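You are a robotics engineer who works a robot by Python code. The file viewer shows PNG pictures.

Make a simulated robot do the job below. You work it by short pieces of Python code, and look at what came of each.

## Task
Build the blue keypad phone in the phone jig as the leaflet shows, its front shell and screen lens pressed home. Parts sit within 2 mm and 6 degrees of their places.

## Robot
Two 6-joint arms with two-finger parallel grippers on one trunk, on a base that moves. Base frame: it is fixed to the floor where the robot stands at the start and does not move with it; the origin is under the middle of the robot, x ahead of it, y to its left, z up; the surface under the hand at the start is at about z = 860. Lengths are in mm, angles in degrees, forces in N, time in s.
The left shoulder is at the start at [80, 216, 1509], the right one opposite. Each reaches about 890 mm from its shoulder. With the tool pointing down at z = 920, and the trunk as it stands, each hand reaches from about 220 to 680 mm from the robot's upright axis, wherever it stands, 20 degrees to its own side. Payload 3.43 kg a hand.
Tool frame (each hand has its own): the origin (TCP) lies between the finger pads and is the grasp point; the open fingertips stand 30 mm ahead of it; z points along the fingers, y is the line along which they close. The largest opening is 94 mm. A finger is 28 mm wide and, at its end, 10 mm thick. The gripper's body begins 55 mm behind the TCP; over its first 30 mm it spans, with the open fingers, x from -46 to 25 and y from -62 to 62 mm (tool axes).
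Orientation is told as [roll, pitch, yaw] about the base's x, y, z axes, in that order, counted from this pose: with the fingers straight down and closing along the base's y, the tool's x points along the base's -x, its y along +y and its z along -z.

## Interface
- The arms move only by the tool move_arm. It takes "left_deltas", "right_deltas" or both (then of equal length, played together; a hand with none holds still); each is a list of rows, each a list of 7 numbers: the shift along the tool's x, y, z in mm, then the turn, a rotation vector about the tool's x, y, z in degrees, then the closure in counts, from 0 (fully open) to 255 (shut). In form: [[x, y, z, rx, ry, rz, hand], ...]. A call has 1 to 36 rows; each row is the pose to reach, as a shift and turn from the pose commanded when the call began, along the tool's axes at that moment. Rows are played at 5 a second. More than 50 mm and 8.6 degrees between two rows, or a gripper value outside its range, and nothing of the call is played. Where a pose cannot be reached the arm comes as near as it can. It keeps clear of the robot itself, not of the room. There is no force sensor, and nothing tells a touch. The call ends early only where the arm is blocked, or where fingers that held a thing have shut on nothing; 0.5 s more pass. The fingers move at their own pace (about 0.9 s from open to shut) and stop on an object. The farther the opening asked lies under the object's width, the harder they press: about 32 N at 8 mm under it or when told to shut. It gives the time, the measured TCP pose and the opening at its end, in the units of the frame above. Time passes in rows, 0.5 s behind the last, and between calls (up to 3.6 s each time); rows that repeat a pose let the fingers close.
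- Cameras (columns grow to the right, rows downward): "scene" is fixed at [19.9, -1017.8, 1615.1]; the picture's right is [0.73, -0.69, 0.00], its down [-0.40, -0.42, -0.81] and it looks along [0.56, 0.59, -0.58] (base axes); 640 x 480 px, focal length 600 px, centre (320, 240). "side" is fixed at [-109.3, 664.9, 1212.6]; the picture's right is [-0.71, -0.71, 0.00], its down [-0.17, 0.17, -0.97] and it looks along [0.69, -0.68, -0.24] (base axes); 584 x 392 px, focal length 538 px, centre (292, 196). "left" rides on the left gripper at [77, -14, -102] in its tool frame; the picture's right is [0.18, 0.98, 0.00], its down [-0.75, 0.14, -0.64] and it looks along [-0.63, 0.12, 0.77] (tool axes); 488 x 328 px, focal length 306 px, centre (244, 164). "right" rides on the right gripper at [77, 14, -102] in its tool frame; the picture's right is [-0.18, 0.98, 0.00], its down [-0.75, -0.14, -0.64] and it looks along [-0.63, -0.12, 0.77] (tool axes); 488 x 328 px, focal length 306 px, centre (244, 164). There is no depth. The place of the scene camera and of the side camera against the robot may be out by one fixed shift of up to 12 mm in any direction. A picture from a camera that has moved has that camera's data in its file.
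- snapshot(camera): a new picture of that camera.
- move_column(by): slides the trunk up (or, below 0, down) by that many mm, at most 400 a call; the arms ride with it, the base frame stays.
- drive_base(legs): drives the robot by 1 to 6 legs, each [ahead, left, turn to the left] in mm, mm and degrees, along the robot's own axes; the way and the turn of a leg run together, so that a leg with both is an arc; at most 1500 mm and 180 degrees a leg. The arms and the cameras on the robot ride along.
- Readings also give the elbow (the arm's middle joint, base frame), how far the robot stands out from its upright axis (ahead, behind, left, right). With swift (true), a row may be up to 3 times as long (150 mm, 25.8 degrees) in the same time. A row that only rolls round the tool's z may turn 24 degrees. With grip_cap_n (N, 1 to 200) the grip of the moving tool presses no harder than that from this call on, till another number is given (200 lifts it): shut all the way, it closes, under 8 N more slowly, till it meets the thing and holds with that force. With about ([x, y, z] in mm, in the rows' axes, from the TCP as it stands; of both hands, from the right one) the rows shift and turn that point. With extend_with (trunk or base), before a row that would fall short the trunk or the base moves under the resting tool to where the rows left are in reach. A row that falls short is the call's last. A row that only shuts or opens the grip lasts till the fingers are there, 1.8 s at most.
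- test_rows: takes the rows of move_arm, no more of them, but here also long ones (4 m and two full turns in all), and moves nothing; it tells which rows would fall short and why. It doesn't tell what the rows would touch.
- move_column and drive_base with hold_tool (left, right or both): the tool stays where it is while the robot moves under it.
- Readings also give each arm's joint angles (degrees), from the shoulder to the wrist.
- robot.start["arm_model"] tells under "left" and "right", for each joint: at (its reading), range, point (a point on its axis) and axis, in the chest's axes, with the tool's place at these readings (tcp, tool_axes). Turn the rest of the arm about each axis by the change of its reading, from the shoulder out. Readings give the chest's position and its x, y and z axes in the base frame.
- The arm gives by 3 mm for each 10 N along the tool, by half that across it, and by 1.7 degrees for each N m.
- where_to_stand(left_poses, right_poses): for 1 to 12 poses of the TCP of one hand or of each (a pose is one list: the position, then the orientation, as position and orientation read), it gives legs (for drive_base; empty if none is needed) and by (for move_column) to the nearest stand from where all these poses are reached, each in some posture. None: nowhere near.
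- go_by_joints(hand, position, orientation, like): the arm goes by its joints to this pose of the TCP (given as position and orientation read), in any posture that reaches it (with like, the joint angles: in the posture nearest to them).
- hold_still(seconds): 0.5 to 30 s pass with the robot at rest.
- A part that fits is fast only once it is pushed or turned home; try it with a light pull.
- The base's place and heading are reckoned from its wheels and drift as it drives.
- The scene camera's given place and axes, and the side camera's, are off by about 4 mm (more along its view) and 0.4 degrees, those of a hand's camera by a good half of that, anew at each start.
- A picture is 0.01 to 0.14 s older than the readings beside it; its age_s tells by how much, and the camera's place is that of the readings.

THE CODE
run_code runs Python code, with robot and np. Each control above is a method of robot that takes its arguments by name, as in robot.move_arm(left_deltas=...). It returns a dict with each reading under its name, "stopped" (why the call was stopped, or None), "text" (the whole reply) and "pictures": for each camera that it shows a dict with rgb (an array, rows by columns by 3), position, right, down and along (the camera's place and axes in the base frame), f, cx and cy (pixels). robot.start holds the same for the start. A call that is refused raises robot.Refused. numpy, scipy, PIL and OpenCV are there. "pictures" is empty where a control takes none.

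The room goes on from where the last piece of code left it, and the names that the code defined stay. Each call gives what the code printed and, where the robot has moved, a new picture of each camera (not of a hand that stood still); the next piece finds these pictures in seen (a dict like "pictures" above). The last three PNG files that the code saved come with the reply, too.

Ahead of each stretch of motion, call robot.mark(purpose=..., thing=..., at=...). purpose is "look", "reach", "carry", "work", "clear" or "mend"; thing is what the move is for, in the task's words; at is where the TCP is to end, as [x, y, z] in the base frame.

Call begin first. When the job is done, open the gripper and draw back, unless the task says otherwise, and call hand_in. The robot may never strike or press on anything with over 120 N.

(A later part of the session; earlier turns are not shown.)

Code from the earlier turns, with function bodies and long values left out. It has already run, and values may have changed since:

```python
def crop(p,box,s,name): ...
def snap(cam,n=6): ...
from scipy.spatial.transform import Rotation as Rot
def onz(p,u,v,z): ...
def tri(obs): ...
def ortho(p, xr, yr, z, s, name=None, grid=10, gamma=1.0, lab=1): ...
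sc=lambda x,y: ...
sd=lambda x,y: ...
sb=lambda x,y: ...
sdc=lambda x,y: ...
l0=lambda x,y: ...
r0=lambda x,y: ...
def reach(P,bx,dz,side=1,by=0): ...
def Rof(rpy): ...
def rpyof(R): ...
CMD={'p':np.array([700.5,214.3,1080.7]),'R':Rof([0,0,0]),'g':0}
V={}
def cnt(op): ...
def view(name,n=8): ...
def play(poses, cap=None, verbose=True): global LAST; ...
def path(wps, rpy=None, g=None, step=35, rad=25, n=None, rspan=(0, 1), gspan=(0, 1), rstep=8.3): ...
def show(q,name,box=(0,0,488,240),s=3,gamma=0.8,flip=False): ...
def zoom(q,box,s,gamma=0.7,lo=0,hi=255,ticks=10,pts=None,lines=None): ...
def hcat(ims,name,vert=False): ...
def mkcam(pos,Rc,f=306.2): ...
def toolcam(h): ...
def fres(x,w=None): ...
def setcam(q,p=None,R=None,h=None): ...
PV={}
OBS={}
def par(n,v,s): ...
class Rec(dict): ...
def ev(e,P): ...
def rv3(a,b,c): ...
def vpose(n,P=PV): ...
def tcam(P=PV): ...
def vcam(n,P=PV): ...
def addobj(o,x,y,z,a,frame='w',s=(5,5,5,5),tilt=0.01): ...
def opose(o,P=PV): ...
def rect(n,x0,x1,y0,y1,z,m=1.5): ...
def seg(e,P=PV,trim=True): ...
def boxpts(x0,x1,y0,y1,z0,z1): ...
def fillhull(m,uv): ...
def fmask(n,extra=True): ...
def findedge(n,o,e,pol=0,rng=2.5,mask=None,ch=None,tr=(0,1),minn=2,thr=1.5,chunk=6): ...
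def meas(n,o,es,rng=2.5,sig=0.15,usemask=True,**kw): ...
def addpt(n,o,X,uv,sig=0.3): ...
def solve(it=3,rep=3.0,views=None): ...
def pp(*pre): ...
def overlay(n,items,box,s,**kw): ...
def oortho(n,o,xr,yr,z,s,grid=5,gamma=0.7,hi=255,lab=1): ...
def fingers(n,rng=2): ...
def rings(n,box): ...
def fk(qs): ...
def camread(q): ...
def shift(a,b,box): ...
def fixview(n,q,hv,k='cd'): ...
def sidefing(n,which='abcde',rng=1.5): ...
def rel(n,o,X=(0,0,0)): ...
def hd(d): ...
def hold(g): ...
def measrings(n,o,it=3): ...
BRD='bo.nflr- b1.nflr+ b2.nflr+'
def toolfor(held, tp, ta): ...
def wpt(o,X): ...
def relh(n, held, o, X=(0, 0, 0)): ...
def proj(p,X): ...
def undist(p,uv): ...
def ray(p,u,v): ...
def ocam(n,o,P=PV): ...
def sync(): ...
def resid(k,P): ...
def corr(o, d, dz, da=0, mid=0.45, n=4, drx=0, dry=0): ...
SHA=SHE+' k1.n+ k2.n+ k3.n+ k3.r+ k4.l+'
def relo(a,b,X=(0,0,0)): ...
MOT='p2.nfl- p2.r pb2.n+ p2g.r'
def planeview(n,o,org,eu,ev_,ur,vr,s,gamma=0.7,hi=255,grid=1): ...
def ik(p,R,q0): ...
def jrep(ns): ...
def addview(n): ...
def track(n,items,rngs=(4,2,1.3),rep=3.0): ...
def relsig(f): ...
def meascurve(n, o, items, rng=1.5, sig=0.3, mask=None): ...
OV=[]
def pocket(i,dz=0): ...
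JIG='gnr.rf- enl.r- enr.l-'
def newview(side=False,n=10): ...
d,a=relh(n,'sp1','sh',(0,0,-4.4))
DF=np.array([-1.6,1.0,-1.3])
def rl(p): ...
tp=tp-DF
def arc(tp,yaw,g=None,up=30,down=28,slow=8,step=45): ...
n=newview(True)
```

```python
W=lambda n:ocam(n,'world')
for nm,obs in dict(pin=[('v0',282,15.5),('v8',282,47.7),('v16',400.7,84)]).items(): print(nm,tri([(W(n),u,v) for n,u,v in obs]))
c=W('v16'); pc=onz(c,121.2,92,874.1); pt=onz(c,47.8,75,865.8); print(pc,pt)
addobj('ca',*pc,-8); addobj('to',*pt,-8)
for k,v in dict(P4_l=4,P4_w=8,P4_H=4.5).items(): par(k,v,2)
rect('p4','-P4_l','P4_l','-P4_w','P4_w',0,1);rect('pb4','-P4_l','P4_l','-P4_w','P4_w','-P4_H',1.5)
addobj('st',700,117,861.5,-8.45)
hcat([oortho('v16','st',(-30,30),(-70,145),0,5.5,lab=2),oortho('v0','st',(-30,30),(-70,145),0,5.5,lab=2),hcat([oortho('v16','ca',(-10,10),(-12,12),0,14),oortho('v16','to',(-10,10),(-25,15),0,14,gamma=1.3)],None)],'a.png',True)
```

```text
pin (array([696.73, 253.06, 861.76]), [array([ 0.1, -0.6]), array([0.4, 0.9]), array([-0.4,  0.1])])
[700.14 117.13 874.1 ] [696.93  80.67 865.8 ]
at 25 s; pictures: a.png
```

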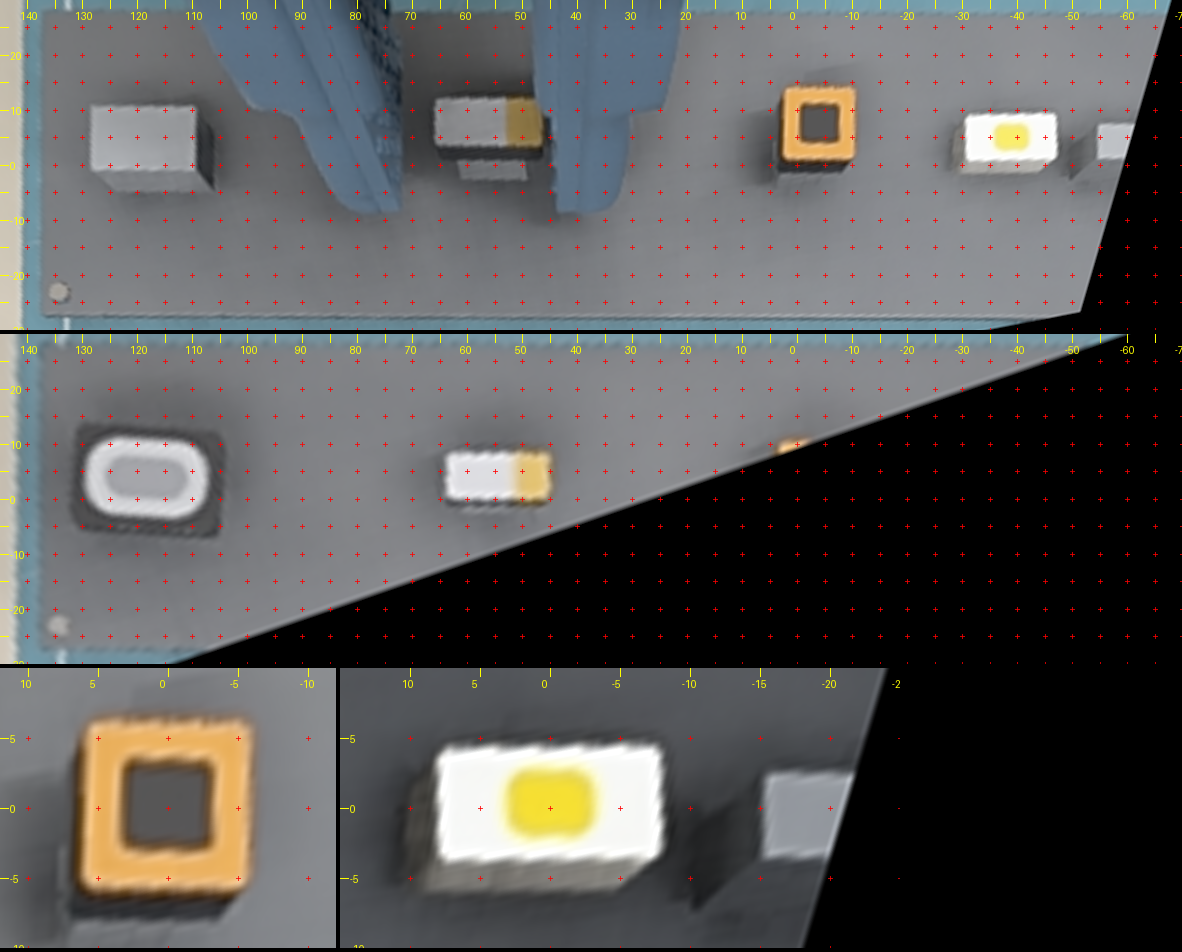

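```python
for k,v in dict(T_l=27.3,T_px=-23,T_py=134.3,T_pr=1.7,T_ph=0.5,T_sy=115.7,T_sl=6,T_sw=9,T_sx=0,T_h=8).items(): par(k,v,2)
par('T_ph',0.6,0.5); par('st_y',117,0.01)
for i,(a,b) in enumerate([(45,135),(-45,45),(-135,-45),(-215,-135),(-290,-215)]): rect('t%d'%i,'-T_l','T_l',a,b,0,0)
rect('ts','T_sx-T_sl','T_sx+T_sl','T_sy-T_sw','T_sy+T_sw','T_h',1)
PIN=[(f'T_px+T_pr*{np.cos(t):.4f}',f'T_py+T_pr*{np.sin(t):.4f}','T_ph',np.cos(t),np.sin(t),-1) for t in np.radians(np.arange(0,360,45))]
def strip(n,parts='012',rng=2.5):
    m=fmask(n)
    for i in parts:
        for s in 'nf':
            e='t%s.%s'%(i,s); f=findedge(n,'st',e,-1,rng,m,ch=(1,0,-.6),minn=4); OBS.pop((n,'st',e),None)
            if f is not None: OBS[(n,'st',e)]=('e',f[0],0.25)
for k in('v0','v8','v9','v10','v16'): strip(k); meascurve(k,'st',PIN,1.5,0.3)
CAM='p3.nfl- p3.r pb3.n+ p3a.nflr+'; TOR='p4.nflr- pb4.n-'
PV['P3_a']=3.3
track('v16',[('ca',CAM),('to',TOR),('mo',MOT)],(2,1.2),rep=0); meas('v8','ca','p3.l- p3a.l+',2); solve(views=['v0','v8','v9','v10','v16'])
pp('st','T','mo','ca','to','P3','P4'); d,a=rel('v16','mo'); print(d,a)
p=hd([0,d[1]*1.0,d[2]-1.5])
play([(p,CMD['R'],cnt(22)),(p,CMD['R'],255)],cap=8)
n=newview(True); addobj('mo1',d[0],0,1.5,0,'t',tilt=0.5)
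track(n,[('ca',CAM),('to',TOR)],rep=0); strip(n); meascurve(n,'st',PIN); MOT1='p2.nf- pb2.n+ p2g.r'; track(n,[('mo1',MOT1)])
print(n,rel(n,'mo')); pp('mo1','v16',n)
hcat([overlay(n,[('mo1','p2 pb2')],(195,70,300,140),6)],'a.png')
```

```text
rms 0.76 829 bad: []
st_x=700.16(0.45) st_z=860.86(0.56) st_a=-8.54(0.09)
T_l=27.62(0.11) T_px=-23.55(0.20) T_py=134.26(0.34) T_pr=1.51(0.03) T_ph=0.65(0.39) T_sy=115.70(2.00) T_sl=6.00(2.00) T_sw=9.00(2.00) T_sx=0.00(2.00) T_h=8.00(2.00)
mo_x=708.69(0.39) mo_y=171.46(0.34) mo_z=873.85(0.45) mo_a=-8.60(0.29)
ca_x=700.74(0.47) ca_y=116.86(0.51) ca_z=873.36(0.65) ca_a=-8.74(0.67)
to_x=697.28(1.85) to_y=80.69(2.55) to_z=865.94(3.87) to_a=-7.23(0.64)
P3_l=5.98(0.07) P3_w=5.90(0.06) P3_H=4.48(0.22) P3_a=3.33(0.05)
P4_l=4.04(0.13) P4_w=8.02(0.23) P4_H=4.37(0.25)
[ 0.58 -1.62  1.01] [-0.08 -0.07 -0.18]
t 26.3 cmd [710.09 168.64 903.23] [ 0.    0.   -8.38] read-cmd [-0.99  2.26  0.07] [0.1, 0.2, -8.5] open 17.6 trunk 0.0
rms 0.75 860 bad: []
v17 (array([0.38, 0.67, 1.64]), array([-0.11, -0.13, -0.19]))
mo1_x=0.53(0.96) mo1_y=0.11(0.17) mo1_z=1.57(1.70) mo1_a=0.27(1.00) mo1_rx=0.00(0.50) mo1_ry=0.01(0.48)
v16_x=-1.93(0.31) v16_rx=0.02(0.06) v16_y=2.86(0.30) v16_ry=0.09(0.07) v16_z=-0.77(0.30) v16_rz=-0.05(0.05) v16_op=24.60(0.20)
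v17_x=-1.80(0.31) v17_rx=0.07(0.06) v17_y=2.15(0.31) v17_ry=0.15(0.07) v17_z=-0.90(0.30) v17_rz=-0.04(0.05) v17_op=17.60(0.20)
at 26 s; pictures: scene, left, side, a.png
```

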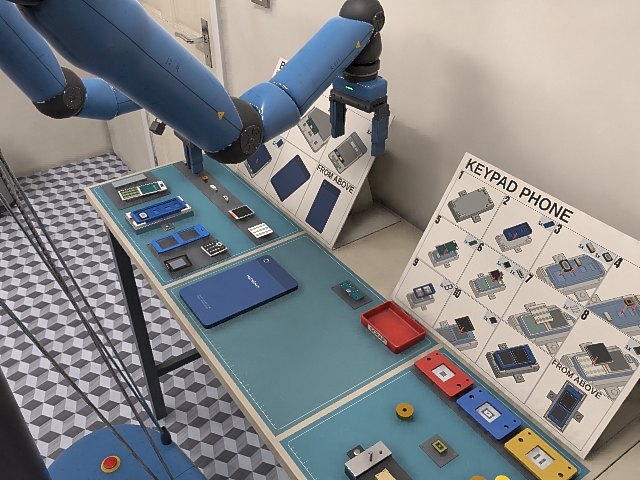

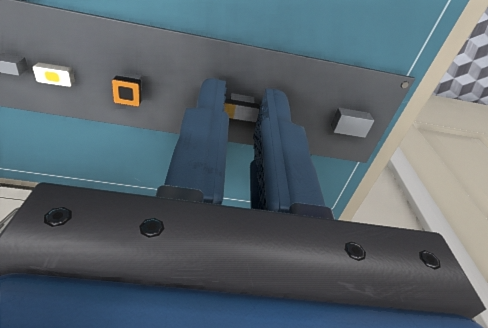

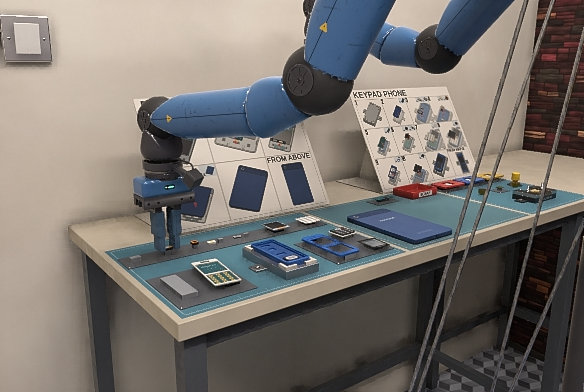

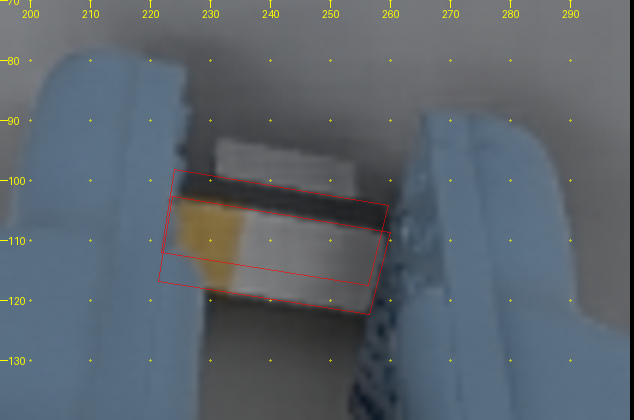

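```python
par('mo1_z',1.64,0.25); par('mo1_y',0.08,0.05); par('mo1_a',0.1,0.3); solve(rep=0)
DJ=np.array([-2.9,2.2,-0.4])
p,yaw=toolfor('mo1',pocket(2,4.5+4.5),PV['sh_a'])
robot.mark(purpose="carry",thing="vibration motor",at=rl(p-[0,0,4.5]))
play(arc(p-DJ,yaw+0.15,up=32,down=20,slow=6))
JIG2='gnr.rf- enl.r- enr.l- jm.r-'
def jview(held,box,hed,side=False,sh=None):
    n=newview(side); V[n]['occ']=[(held,box)] if held else []
    V[n]['occ']+=OCC
    track(n,[('sh',sh or SHA+' so.n-'),('jig',JIG)]+BREF,(3,1.5,1.2),rep=0)
    if held and hed: meas(n,held,hed,1.2)
    solve(2,views=[n]); return n
BREF=[('b0','rings'),('b0',BRD)]; OCC=[('sh',(-46,-26,-14,14,-5,-2))]
def perr(n,held,i):
    d,a=relh(n,held,'sh',(0,0,-4.5)); d[0]-=PV['K%d_x'%i]; d[2]+=PV['S_d2']; print(n,'err',d,a,'dev',[round(PV[n+'_'+c],2) for c in 'xyz']); return d,a
n=jview('mo1',(-4,4,-9,9,-4.5,0),MOT1); d,a=perr(n,'mo1',2)
overlay(n,[('mo1','pb2'),('sh','so k2 k3 k4')],(160,0,340,200),4.5,ticks=50).save('a.png')
```

```text
t 28.7 cmd [531.01  54.48 917.55] [ 0.    0.   -8.41] read-cmd [-3.01  2.72 -0.45] [0.1, 0.2, -8.5] open 17.6 trunk 0.0
rms 0.75 904 bad: []
v18 err [ 0.01 -0.01  3.99] [0.01 0.14 0.12] dev [np.float64(-2.9), np.float64(2.12), np.float64(-0.92)]
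at 29 s; pictures: scene, left, side, a.png
```

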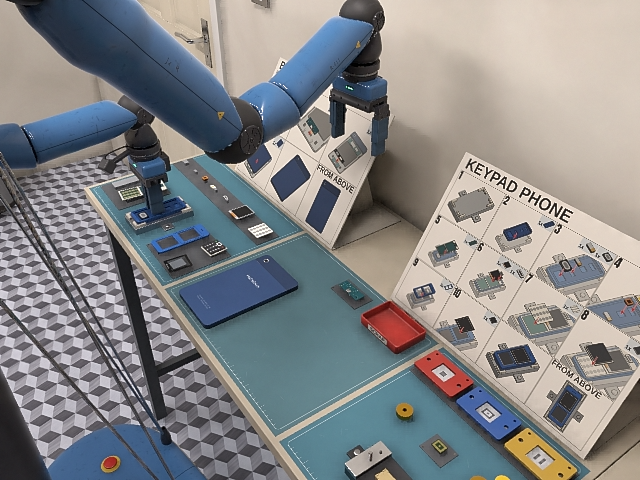

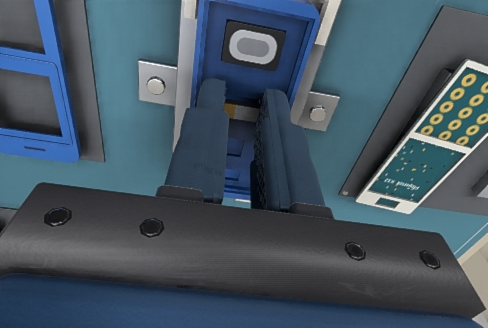

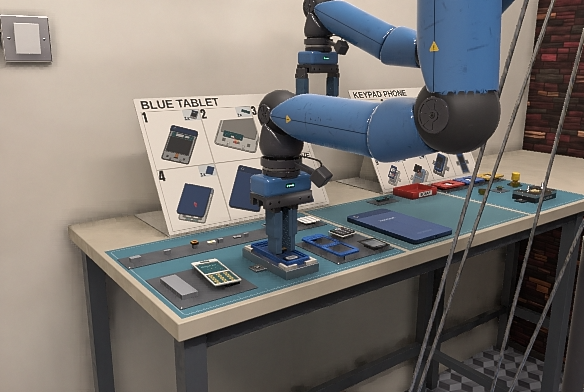

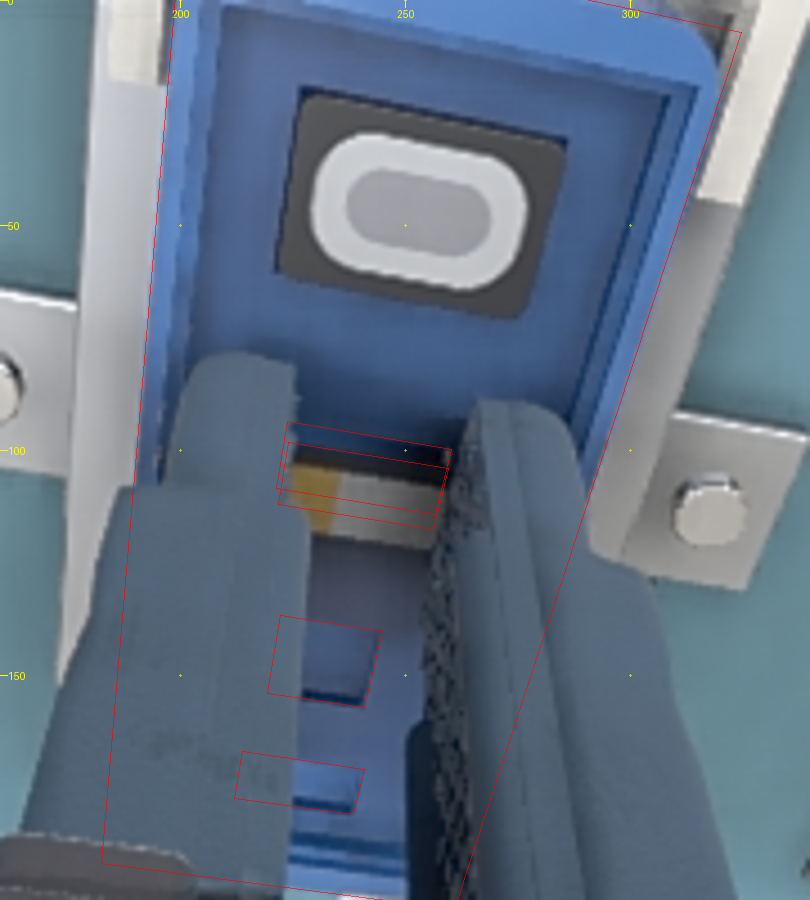

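```python
meascurve(n,'sp2',OV); meas(n,'sp2','p1a.nf- p1c.nf+',1.5); meas(n,'sh','k4.n+',1.2,usemask=False,tr=(0.55,1)); solve(rep=0); print(relo('sp2','sh')); pp('K3','K4')
play(corr('sh',[0,0],-4.0,0,n=4))
n=jview('mo1',(-4,4,-9,9,-4.5,0),MOT1); d,a=perr(n,'mo1',2)
if abs(d[0])<0.35 and abs(d[1])<0.35:
    play(hold(cnt(21)))
    n=jview(None,None,None); addobj('mo2',*pocket(2,2.2),PV['sh_a'],tilt=6); track(n,[('mo2','p2.nf- p2g.r')],(3,1.5)); print(relo('mo2','sh'),PV['K2_x'])
overlay(n,[('sh','k2 k3')],(200,70,290,160),7,ticks=50,hi=200).save('a.png')
```

```text
(array([-36.28,   0.09,  -2.24]), array([-0.72, -0.83, -0.5 ]))
K3_x=21.75(0.09) K3_l=6.19(0.04) K3_w=6.34(0.03) K3_d=2.12(0.07)
K4_x=42.59(4.24) K4_l=4.29(4.24) K4_w=8.26(0.06) K4_d=2.12(0.07)
t 29.9 cmd [531.01  54.48 913.55] [ 0.    0.   -8.41] read-cmd [-1.81  2.02  1.75] [0.1, 0.2, -8.5] open 17.6 trunk 0.0
rms 0.75 966 bad: []
v19 err [0.59 0.23 1.03] [-0.01  0.21  0.11] dev [np.float64(-2.22), np.float64(2.22), np.float64(0.1)]
at 30 s; pictures: scene, left, side, a.png
```

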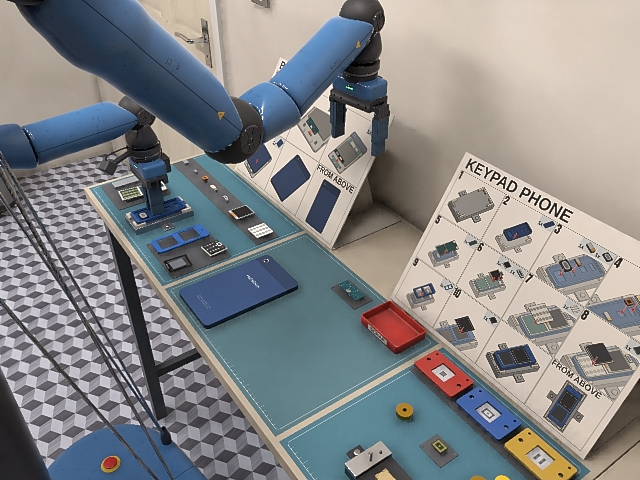

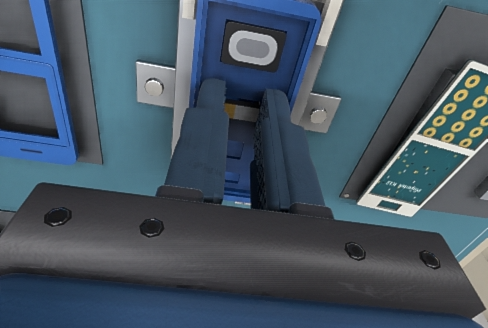

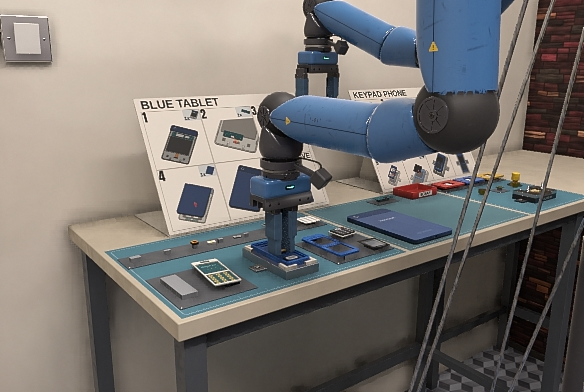

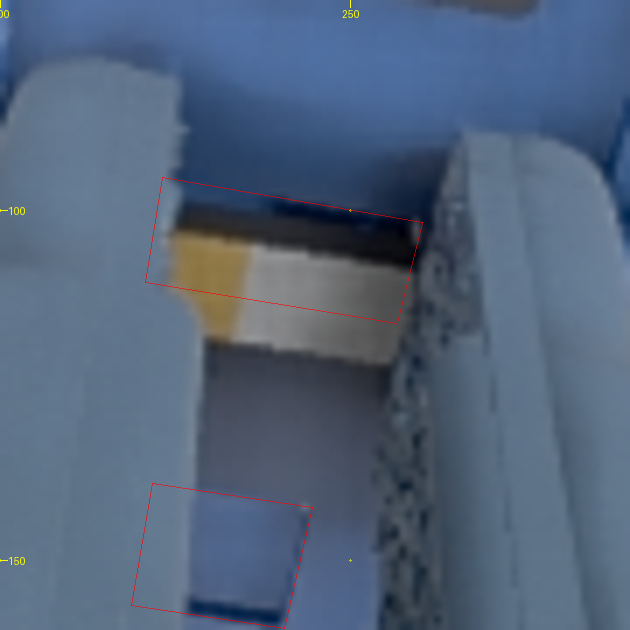

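```python
def perr(n,held,i):
    d,a=relh(n,held,'sh',(0,0,-4.5)); d[0]-=PV['K%d_x'%i]; d[2]+=PV['S_d2']; print(n,'err',d,a,'dev',dev(n)); return d,a
def dev(n): return np.array([PV[n+'_'+c] for c in 'xyz'])
play(corr('sh',[0.6,0.2],-1.0,0,n=2))
n=jview('mo1',(-4,4,-9,9,-4.5,0),MOT1); d,a=perr(n,'mo1',2); jrep(['v18','v19',n])
if abs(d[0])<0.35 and abs(d[1])<0.35:
    play(hold(cnt(21)))
    n=jview(None,None,None); addobj('mo2',*pocket(2,2.2),PV['sh_a'],tilt=6); track(n,[('mo2','p2.nf- p2g.r')],(3,1.5)); print(relo('mo2','sh'),PV['K2_x'])
overlay(n,[('sh','k2 k3')],(200,70,290,160),7,ticks=50,hi=200).save('a.png')
```

```text
t 30.5 cmd [530.39  54.37 912.55] [ 0.    0.   -8.41] read-cmd [-2.69  1.53 -0.75] [0.1, 0.2, -8.5] open 17.6 trunk 0.0
rms 0.74 1007 bad: []
v20 err [ 0.07 -0.46 -0.37] [0.   0.24 0.12] dev [-2.21  1.67 -0.4 ]
v18 step  read-cmd [ 0.06 -0.01 -0.03 -0.01 -0.05  0.05] vis-cmd [-0.   -0.04  0.   -0.08 -0.06 -0.05]
v19 step [-0.   0.1 -0.8 -0.   0.7 -0. ] read-cmd [ 0.06  0.04  0.13 -0.01 -0.26 -0.05] vis-cmd [ 0.05  0.07  0.08 -0.07 -0.29 -0.11]
v20 step [-0.  -0.1 -0.1  0.   0.2  0. ] read-cmd [-0.01  0.12  0.04 -0.01 -0.15  0.12] vis-cmd [-0.07  0.06 -0.   -0.09 -0.16 -0.02]
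at 31 s; pictures: scene, side, a.png
```

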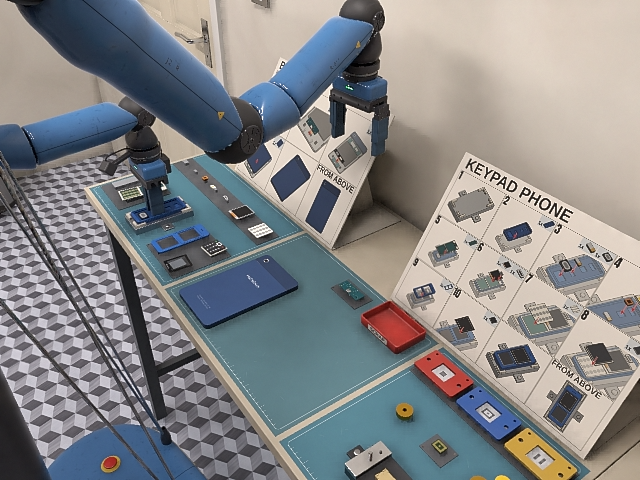

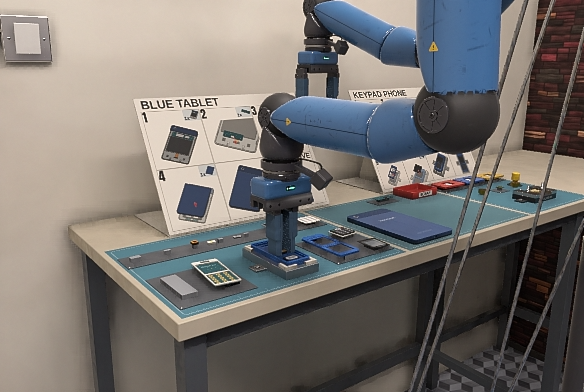

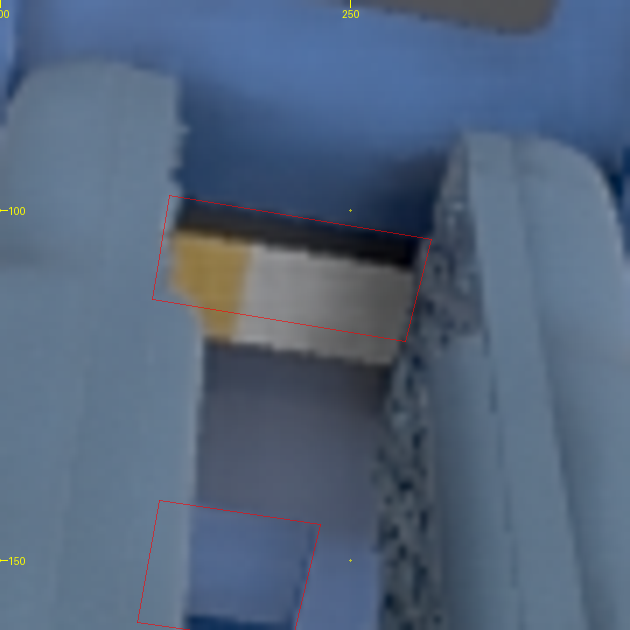

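```python
play(hold(cnt(21)))
n=jview(None,None,None); addobj('mo2',*pocket(2,2.2),PV['sh_a'],tilt=6); track(n,[('mo2','p2.nf- p2g.r')],(3,1.5)); print(relo('mo2','sh'),PV['K2_x'])
rect('k2t','K2_x-P2_l','K2_x+P2_l','-P2_w','P2_w',-2.45);rect('k3t','K3_x-P3_l','K3_x+P3_l','-P3_w','P3_w',-2.45);rect('k4t','K4_x-P4_l','K4_x+P4_l','-P4_w','P4_w',-2.45)
overlay(n,[('sh','k2t')],(210,80,280,140),9,ticks=50,hi=200).save('a.png')
```

```text
t 31.2 cmd [530.39  54.37 912.55] [ 0.    0.   -8.41] read-cmd [-2.59  1.83 -1.05] [0.1, 0.2, -8.5] open 21.1 trunk 0.0
rms 0.74 1046 bad: [('v21', 'sh', 'kb2.f', [-0.7, -0.7])]
rms 0.74 1049 bad: [('v21', 'sh', 'kb2.f', [-0.7, -0.7])]
(array([-6.  , -0.23, -2.6 ]), array([0.01, 0.27, 0.13])) -6.192057800756703
at 31 s; pictures: scene, left, side, a.png
```

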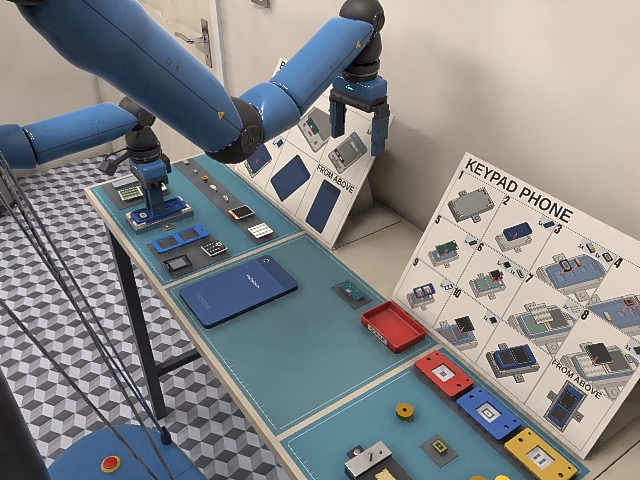

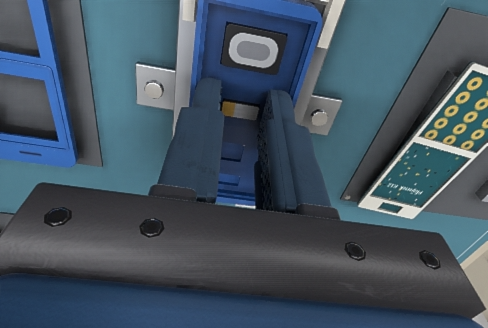

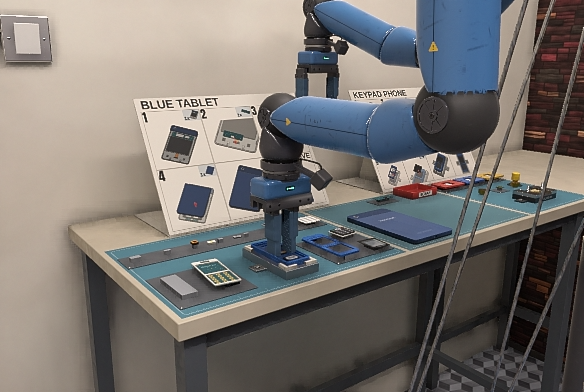

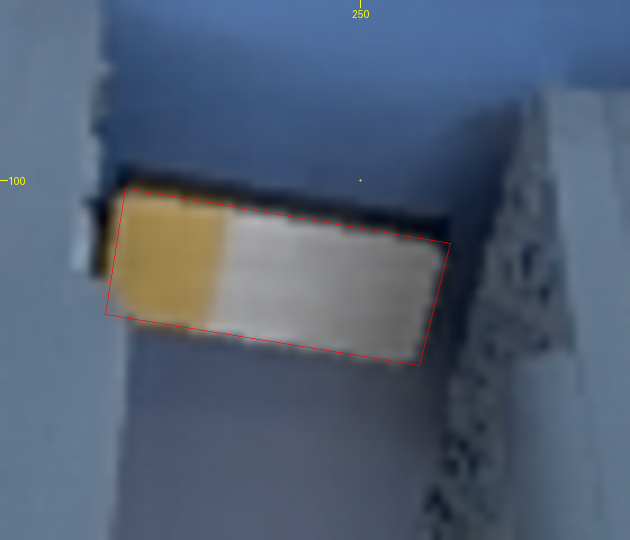

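```python
for k in list(OBS):
    if k[0]=='v21' and isinstance(k[2],str) and k[2][:3] in('k2.','kb2'): del OBS[k]
OCC.append(('sh',(-11,-1.5,-10,10,-5,-2)))
par('ca_z',873.8,0.35); par('to_z',865.6,1); solve(rep=0)
DF=np.array([-1.9,2.2,-0.9])
tp=wpt('ca',(0,0,30-1.6)); robot.mark(purpose="reach",thing="camera module",at=rl(tp))
play(arc(tp-DF,PV['ca_a']+0.1,cnt(20)))
n=newview(True); track(n,[('ca',CAM),('to',TOR)],rep=0); strip(n); meascurve(n,'st',PIN); track(n,[('ca',CAM),('to',TOR)],(1.2,))
print(n,rel(n,'ca'),dev(n)); pp('to','ca','st')
show(V[n],'a.png',(0,20,330,160),4)
```

```text
t 33.4 cmd [702.48 114.73 903.07] [ 0.    0.   -8.52] read-cmd [-2.58  1.07  0.03] [0.1, 0.1, -8.6] open 20.6 trunk 0.0
rms 0.73 1064 bad: []
v22 (array([-0.47,  0.86,  0.5 ]), array([-0.09,  0.01, -0.05])) [-1.66  1.09  0.16]
to_x=697.40(0.40) to_y=80.05(0.46) to_z=865.48(0.45) to_a=-7.30(0.41)
ca_x=700.50(0.34) ca_y=116.78(0.35) ca_z=873.74(0.29) ca_a=-8.63(0.43)
st_x=700.02(0.39) st_z=861.05(0.47) st_a=-8.60(0.08)
at 33 s; pictures: scene, left, side, a.png
```

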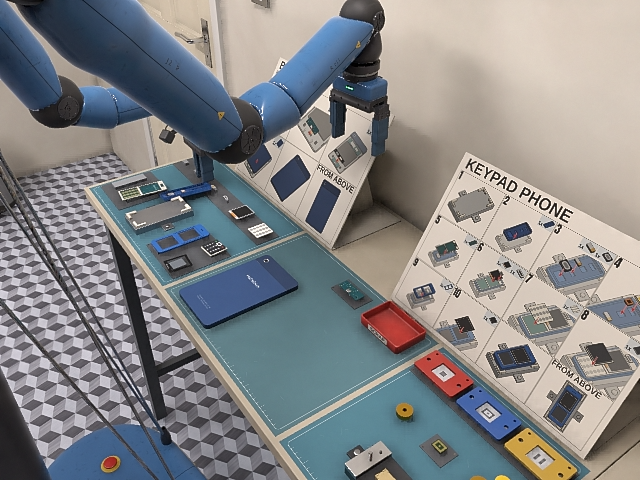

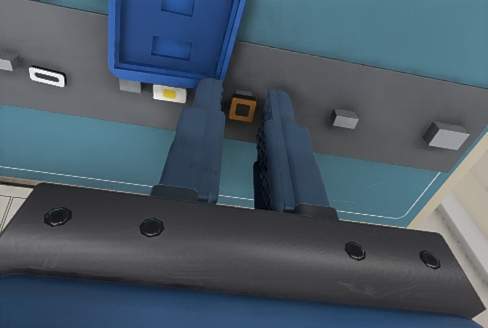

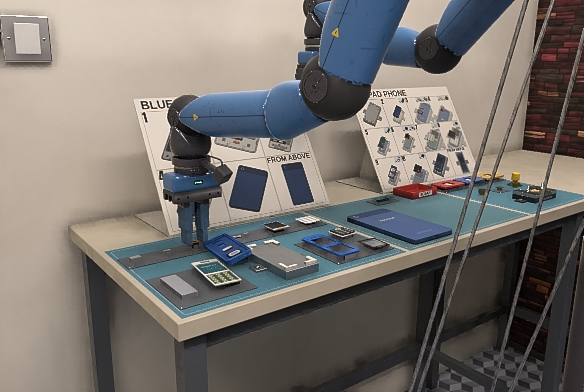

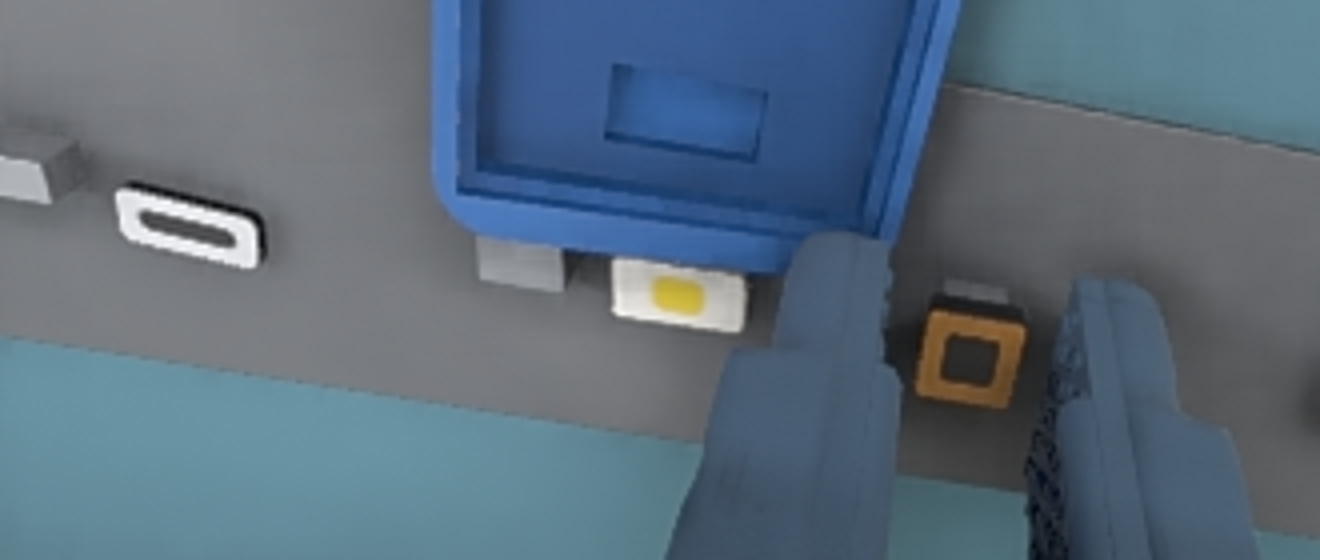

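```python
S22=snap('scene',8)
zoom(V['d22'],(180,215,290,290),11,gamma=0.8).save('a.png')
zoom(S22,(130,160,240,225),11,gamma=0.8).save('b.png')
zoom(V['v22'],(95,0,265,130),7,gamma=0.7,hi=220).save('c.png')
```

```text
at 33 s; pictures: a.png, b.png, c.png
```

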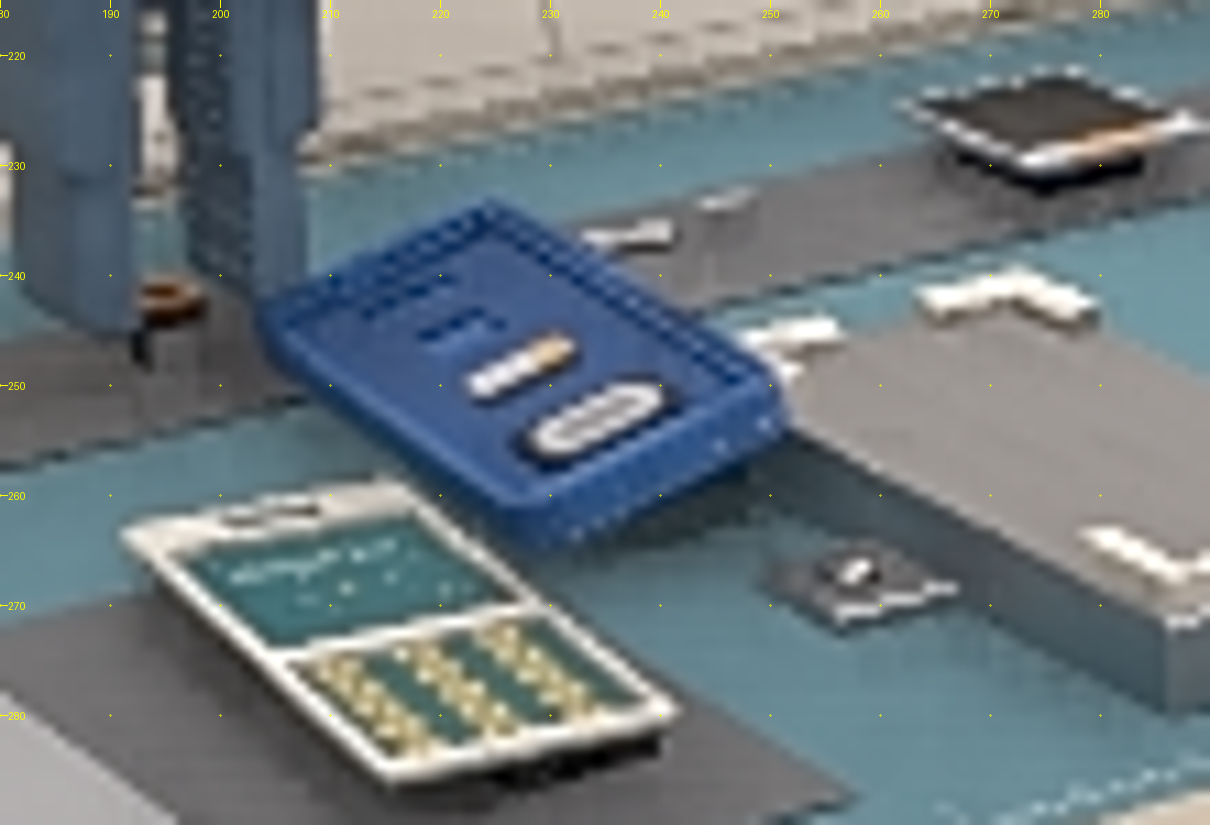

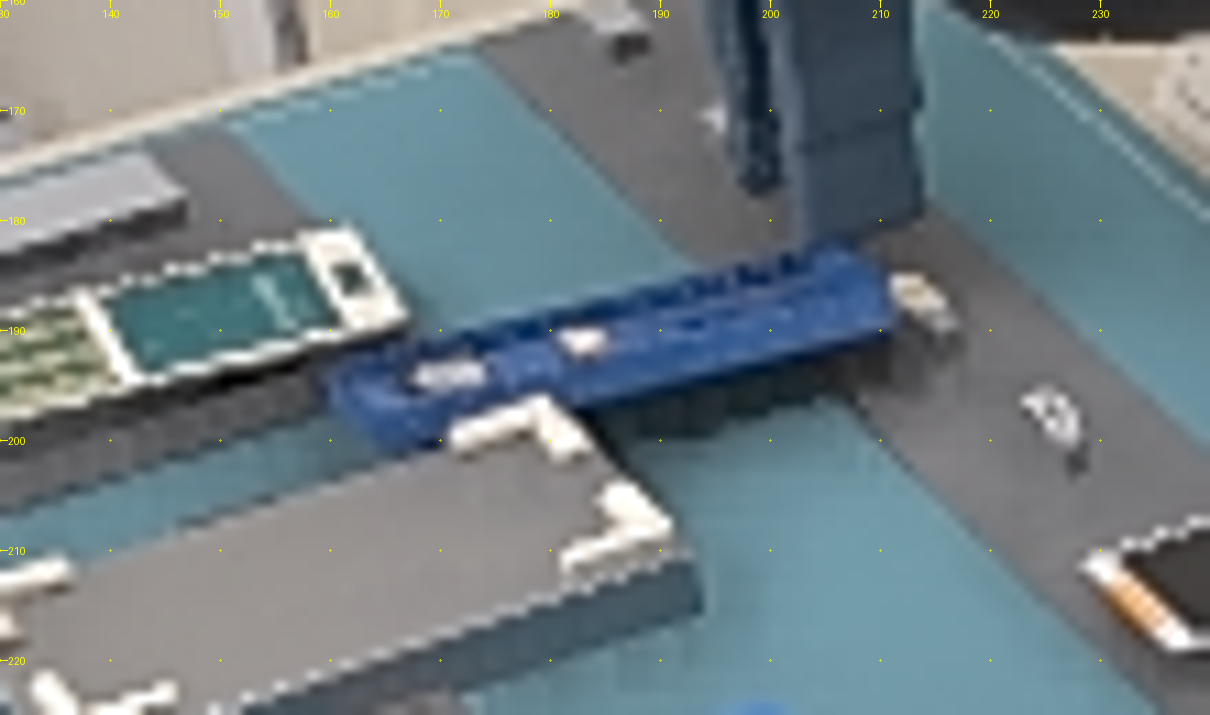

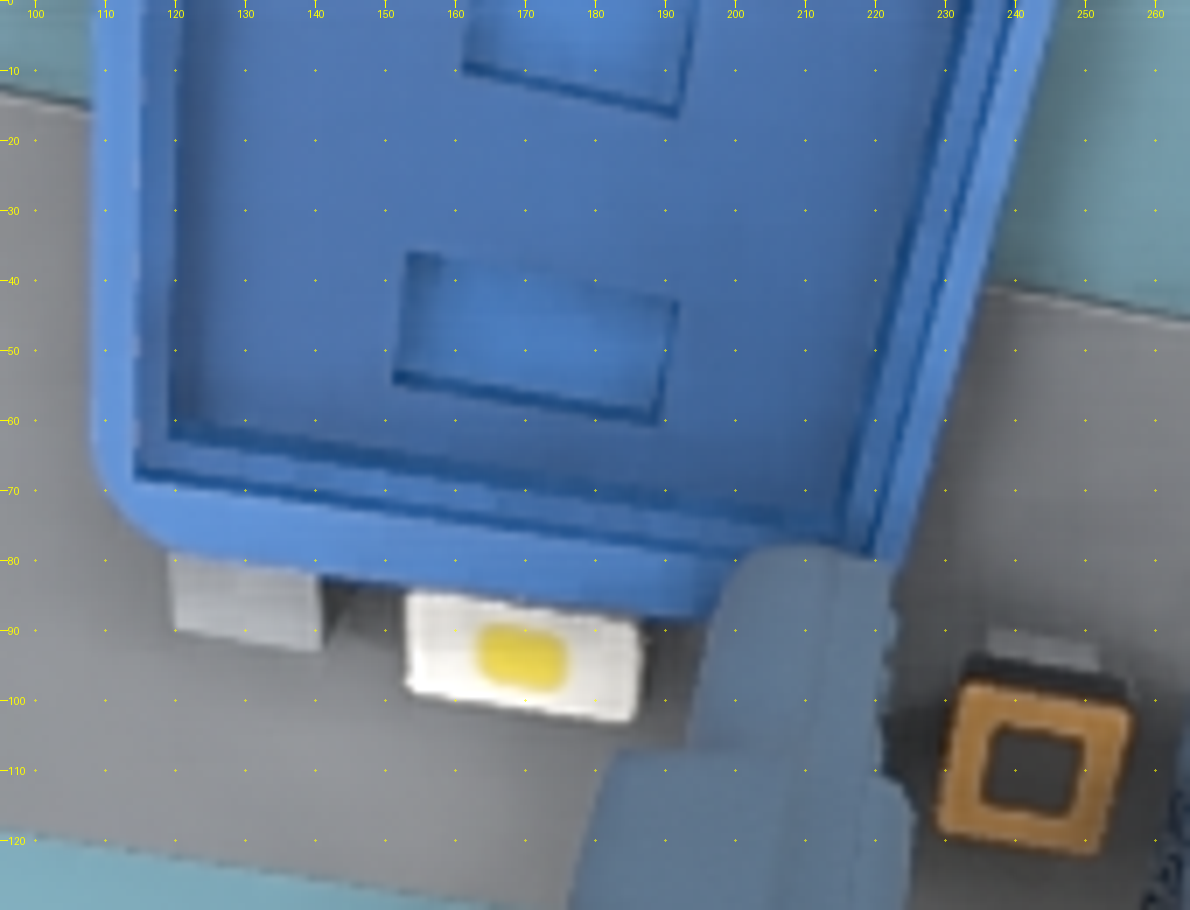

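```python
addobj('shx',630,103,878,-7,s=(15,15,15,15),tilt=25); PV['shx_rx']=-18
for E,uv in [(('S_l','-S_w',0),(114.2,68)),(('S_l2','-S_w2','-S_d1'),(119,62.5)),(('K4_x-K4_l','-K4_w','-S_d2'),(153,36)),(('K4_x-K4_l','K4_w','-S_d2'),(192,42.8)),(('K4_x+K4_l','K4_w','-S_d2'),(189.3,60.7)),(('K4_x+K4_l','-K4_w','-S_d2'),(150.8,54.7)),(('K3_x+K3_l','-K3_w','-S_d2'),(160.7,10.4)),(('K3_x+K3_l','K3_w','-S_d2'),(192.3,17))]: addpt('v22','shx',E,uv,0.4)
addpt('d22','shx',('K1_x',0,-2.4),(234.3,252.9),0.4); addpt('d22','shx',('K2_x',0,-2.4),(227.3,248.4),0.4)
for k in list(OBS):
    if k[0]=='v22' and (k[2] in('t1.n','t2.n','pb4.n','p4.n')): del OBS[k]
solve(12,rep=0); pp('shx')
track('v22',[('shx','so.flr si.fl+ si2.f- sc.fl+ sf.f- k3.fl+ k4.nfl+')],(2,1.2)); meas('d22','shx','so.rf sb.nl',1.3,0.25,usemask=False); sidefing('d22','ad'); solve(views=['v22','d22']); pp('shx','K4','to','ca')
for X in [(58,25,0),(52,25,-9.3),(-52,25,-9.3),(-58,-25,-9.3),(58,-25,-9.3),(0,25,0),(0,-25,0)]: print(X,wpt('shx',X),'jig',relo('shx','jig',X)[0],'hand',rel('v22','shx',X)[0])
print(relo('jig','shx',(67.8,33.3,0))[0],relo('jig','shx',(64.6,31.2,5.2))[0],relo('jig','shx',(42,31.2,5.2))[0],'board',relo('b0','shx',(52.8,-22.2,0))[0],relo('b0','shx',(0,-22.2,0))[0])
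hcat([overlay('d22',[('shx','so sb')],(195,225,265,272),10),overlay('v22',[('shx','so k4 k3')],(95,0,255,110),4.2,ticks=50)],'a.png')
```

```text
shx_x=631.61(0.41) shx_y=97.17(0.44) shx_z=877.21(0.52) shx_a=-14.43(0.35) shx_rx=-16.12(1.01) shx_ry=1.81(0.57)
rms 0.74 1084 bad: [('v22', 'shx', 'so.f', [-0.3, 0.7])]
rms 0.74 1090 bad: [('v22', 'shx', 'so.f', [-0.3, 0.7])]
shx_x=631.41(0.35) shx_y=97.15(0.36) shx_z=877.41(0.34) shx_a=-14.23(0.17) shx_rx=-15.36(0.40) shx_ry=1.43(0.24)
K4_x=42.77(0.13) K4_l=4.25(0.04) K4_w=8.28(0.04) K4_d=2.14(0.06)
to_x=697.35(0.39) to_y=80.25(0.40) to_z=865.53(0.45) to_a=-7.30(0.44)
ca_x=700.49(0.34) ca_y=116.90(0.31) ca_z=873.71(0.28) ca_a=-8.65(0.43)
(58, 25, 0) [693.41 106.1  869.35] jig [149.74  73.51  -5.36] hand [ -5.93 -10.89  -3.7 ]
(52, 25, -9.3) [686.77 105.26 860.54] jig [143.3   71.69 -14.18] hand [-12.38 -12.73 -12.5 ]
(-52, 25, -9.3) [586.08 131.15 863.1 ] jig [ 39.87  82.26 -11.61] hand [-115.81   -2.14   -9.89]
(-58, -25, -9.3) [568.58  85.87 876.5 ] jig [29.33 34.87  1.78] hand [-126.34  -49.5     3.6 ]
(58, -25, -9.3) [680.89  57.   873.64] jig [144.7   23.08  -1.08] hand [-10.98 -61.31   0.68]
(0, 25, 0) [637.25 120.54 870.79] jig [92.06 79.4  -3.93] hand [-63.61  -4.99  -2.23]
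(0, -25, 0) [625.56  73.76 884.03] jig [87.48 31.4   9.31] hand [-68.19 -52.96  11.1 ]
[-19.54 -22.51  -9.48] [-22.64 -26.2   -5.18] [-45.11 -28.27  -6.32] board [-35.01  34.87   3.15] [-87.79  35.82   2.07]
at 33 s; pictures: a.png
```

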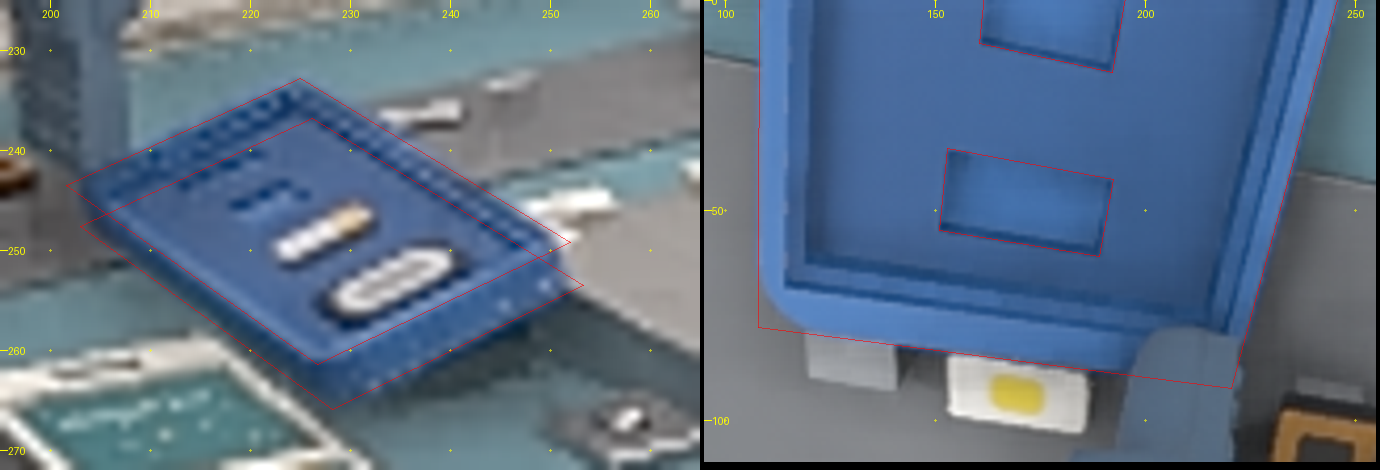

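```python
def grasp_pose(o,X):
    t,R=opose(o); return t+R@(np.array(X,float)+[0,0,30]), Rot.from_matrix(R).as_euler('xyz',degrees=True)
gp,grpy=grasp_pose('shx',(5,0,-3.8)); hp,_=grasp_pose('shx',(5,0,14)); print(gp,hp,grpy)
robot.mark(purpose="mend",thing="back shell",at=rl(gp))
DM=np.array([-2.3,1.9,-0.5])
play(path([CMD['p']+[0,0,32],hp-DM+[8,4,12],hp-DM],[grpy[0],0.5,grpy[2]],cnt(60),step=25,rad=16,rspan=(.25,.9),gspan=(.3,.9)))
n=newview(True); addobj('shy',*opose('shx')[0],PV['shx_a'],tilt=25); PV['shy_rx']=PV['shx_rx']; PV['shy_ry']=PV['shx_ry']
hcat([overlay('d'+n[1:],[('shy','so sb')],(195,215,265,272),8),overlay(n,[('shy','so k4 k3')],(130,0,370,220),3.5,ticks=50)],'a.png'); print(n)
```

```text
[638.58 102.48 902.54] [640.17 106.94 919.7 ] [-15.37   1.41 -14.42]
t 35.1 cmd [642.47 105.04 920.2 ] [-15.37   0.5  -14.42] read-cmd [-1.17  1.46 -1.4 ] [-15.3, 0.6, -14.6] open 60.4 trunk 0.0
v23
at 35 s; pictures: scene, left, side, a.png
```

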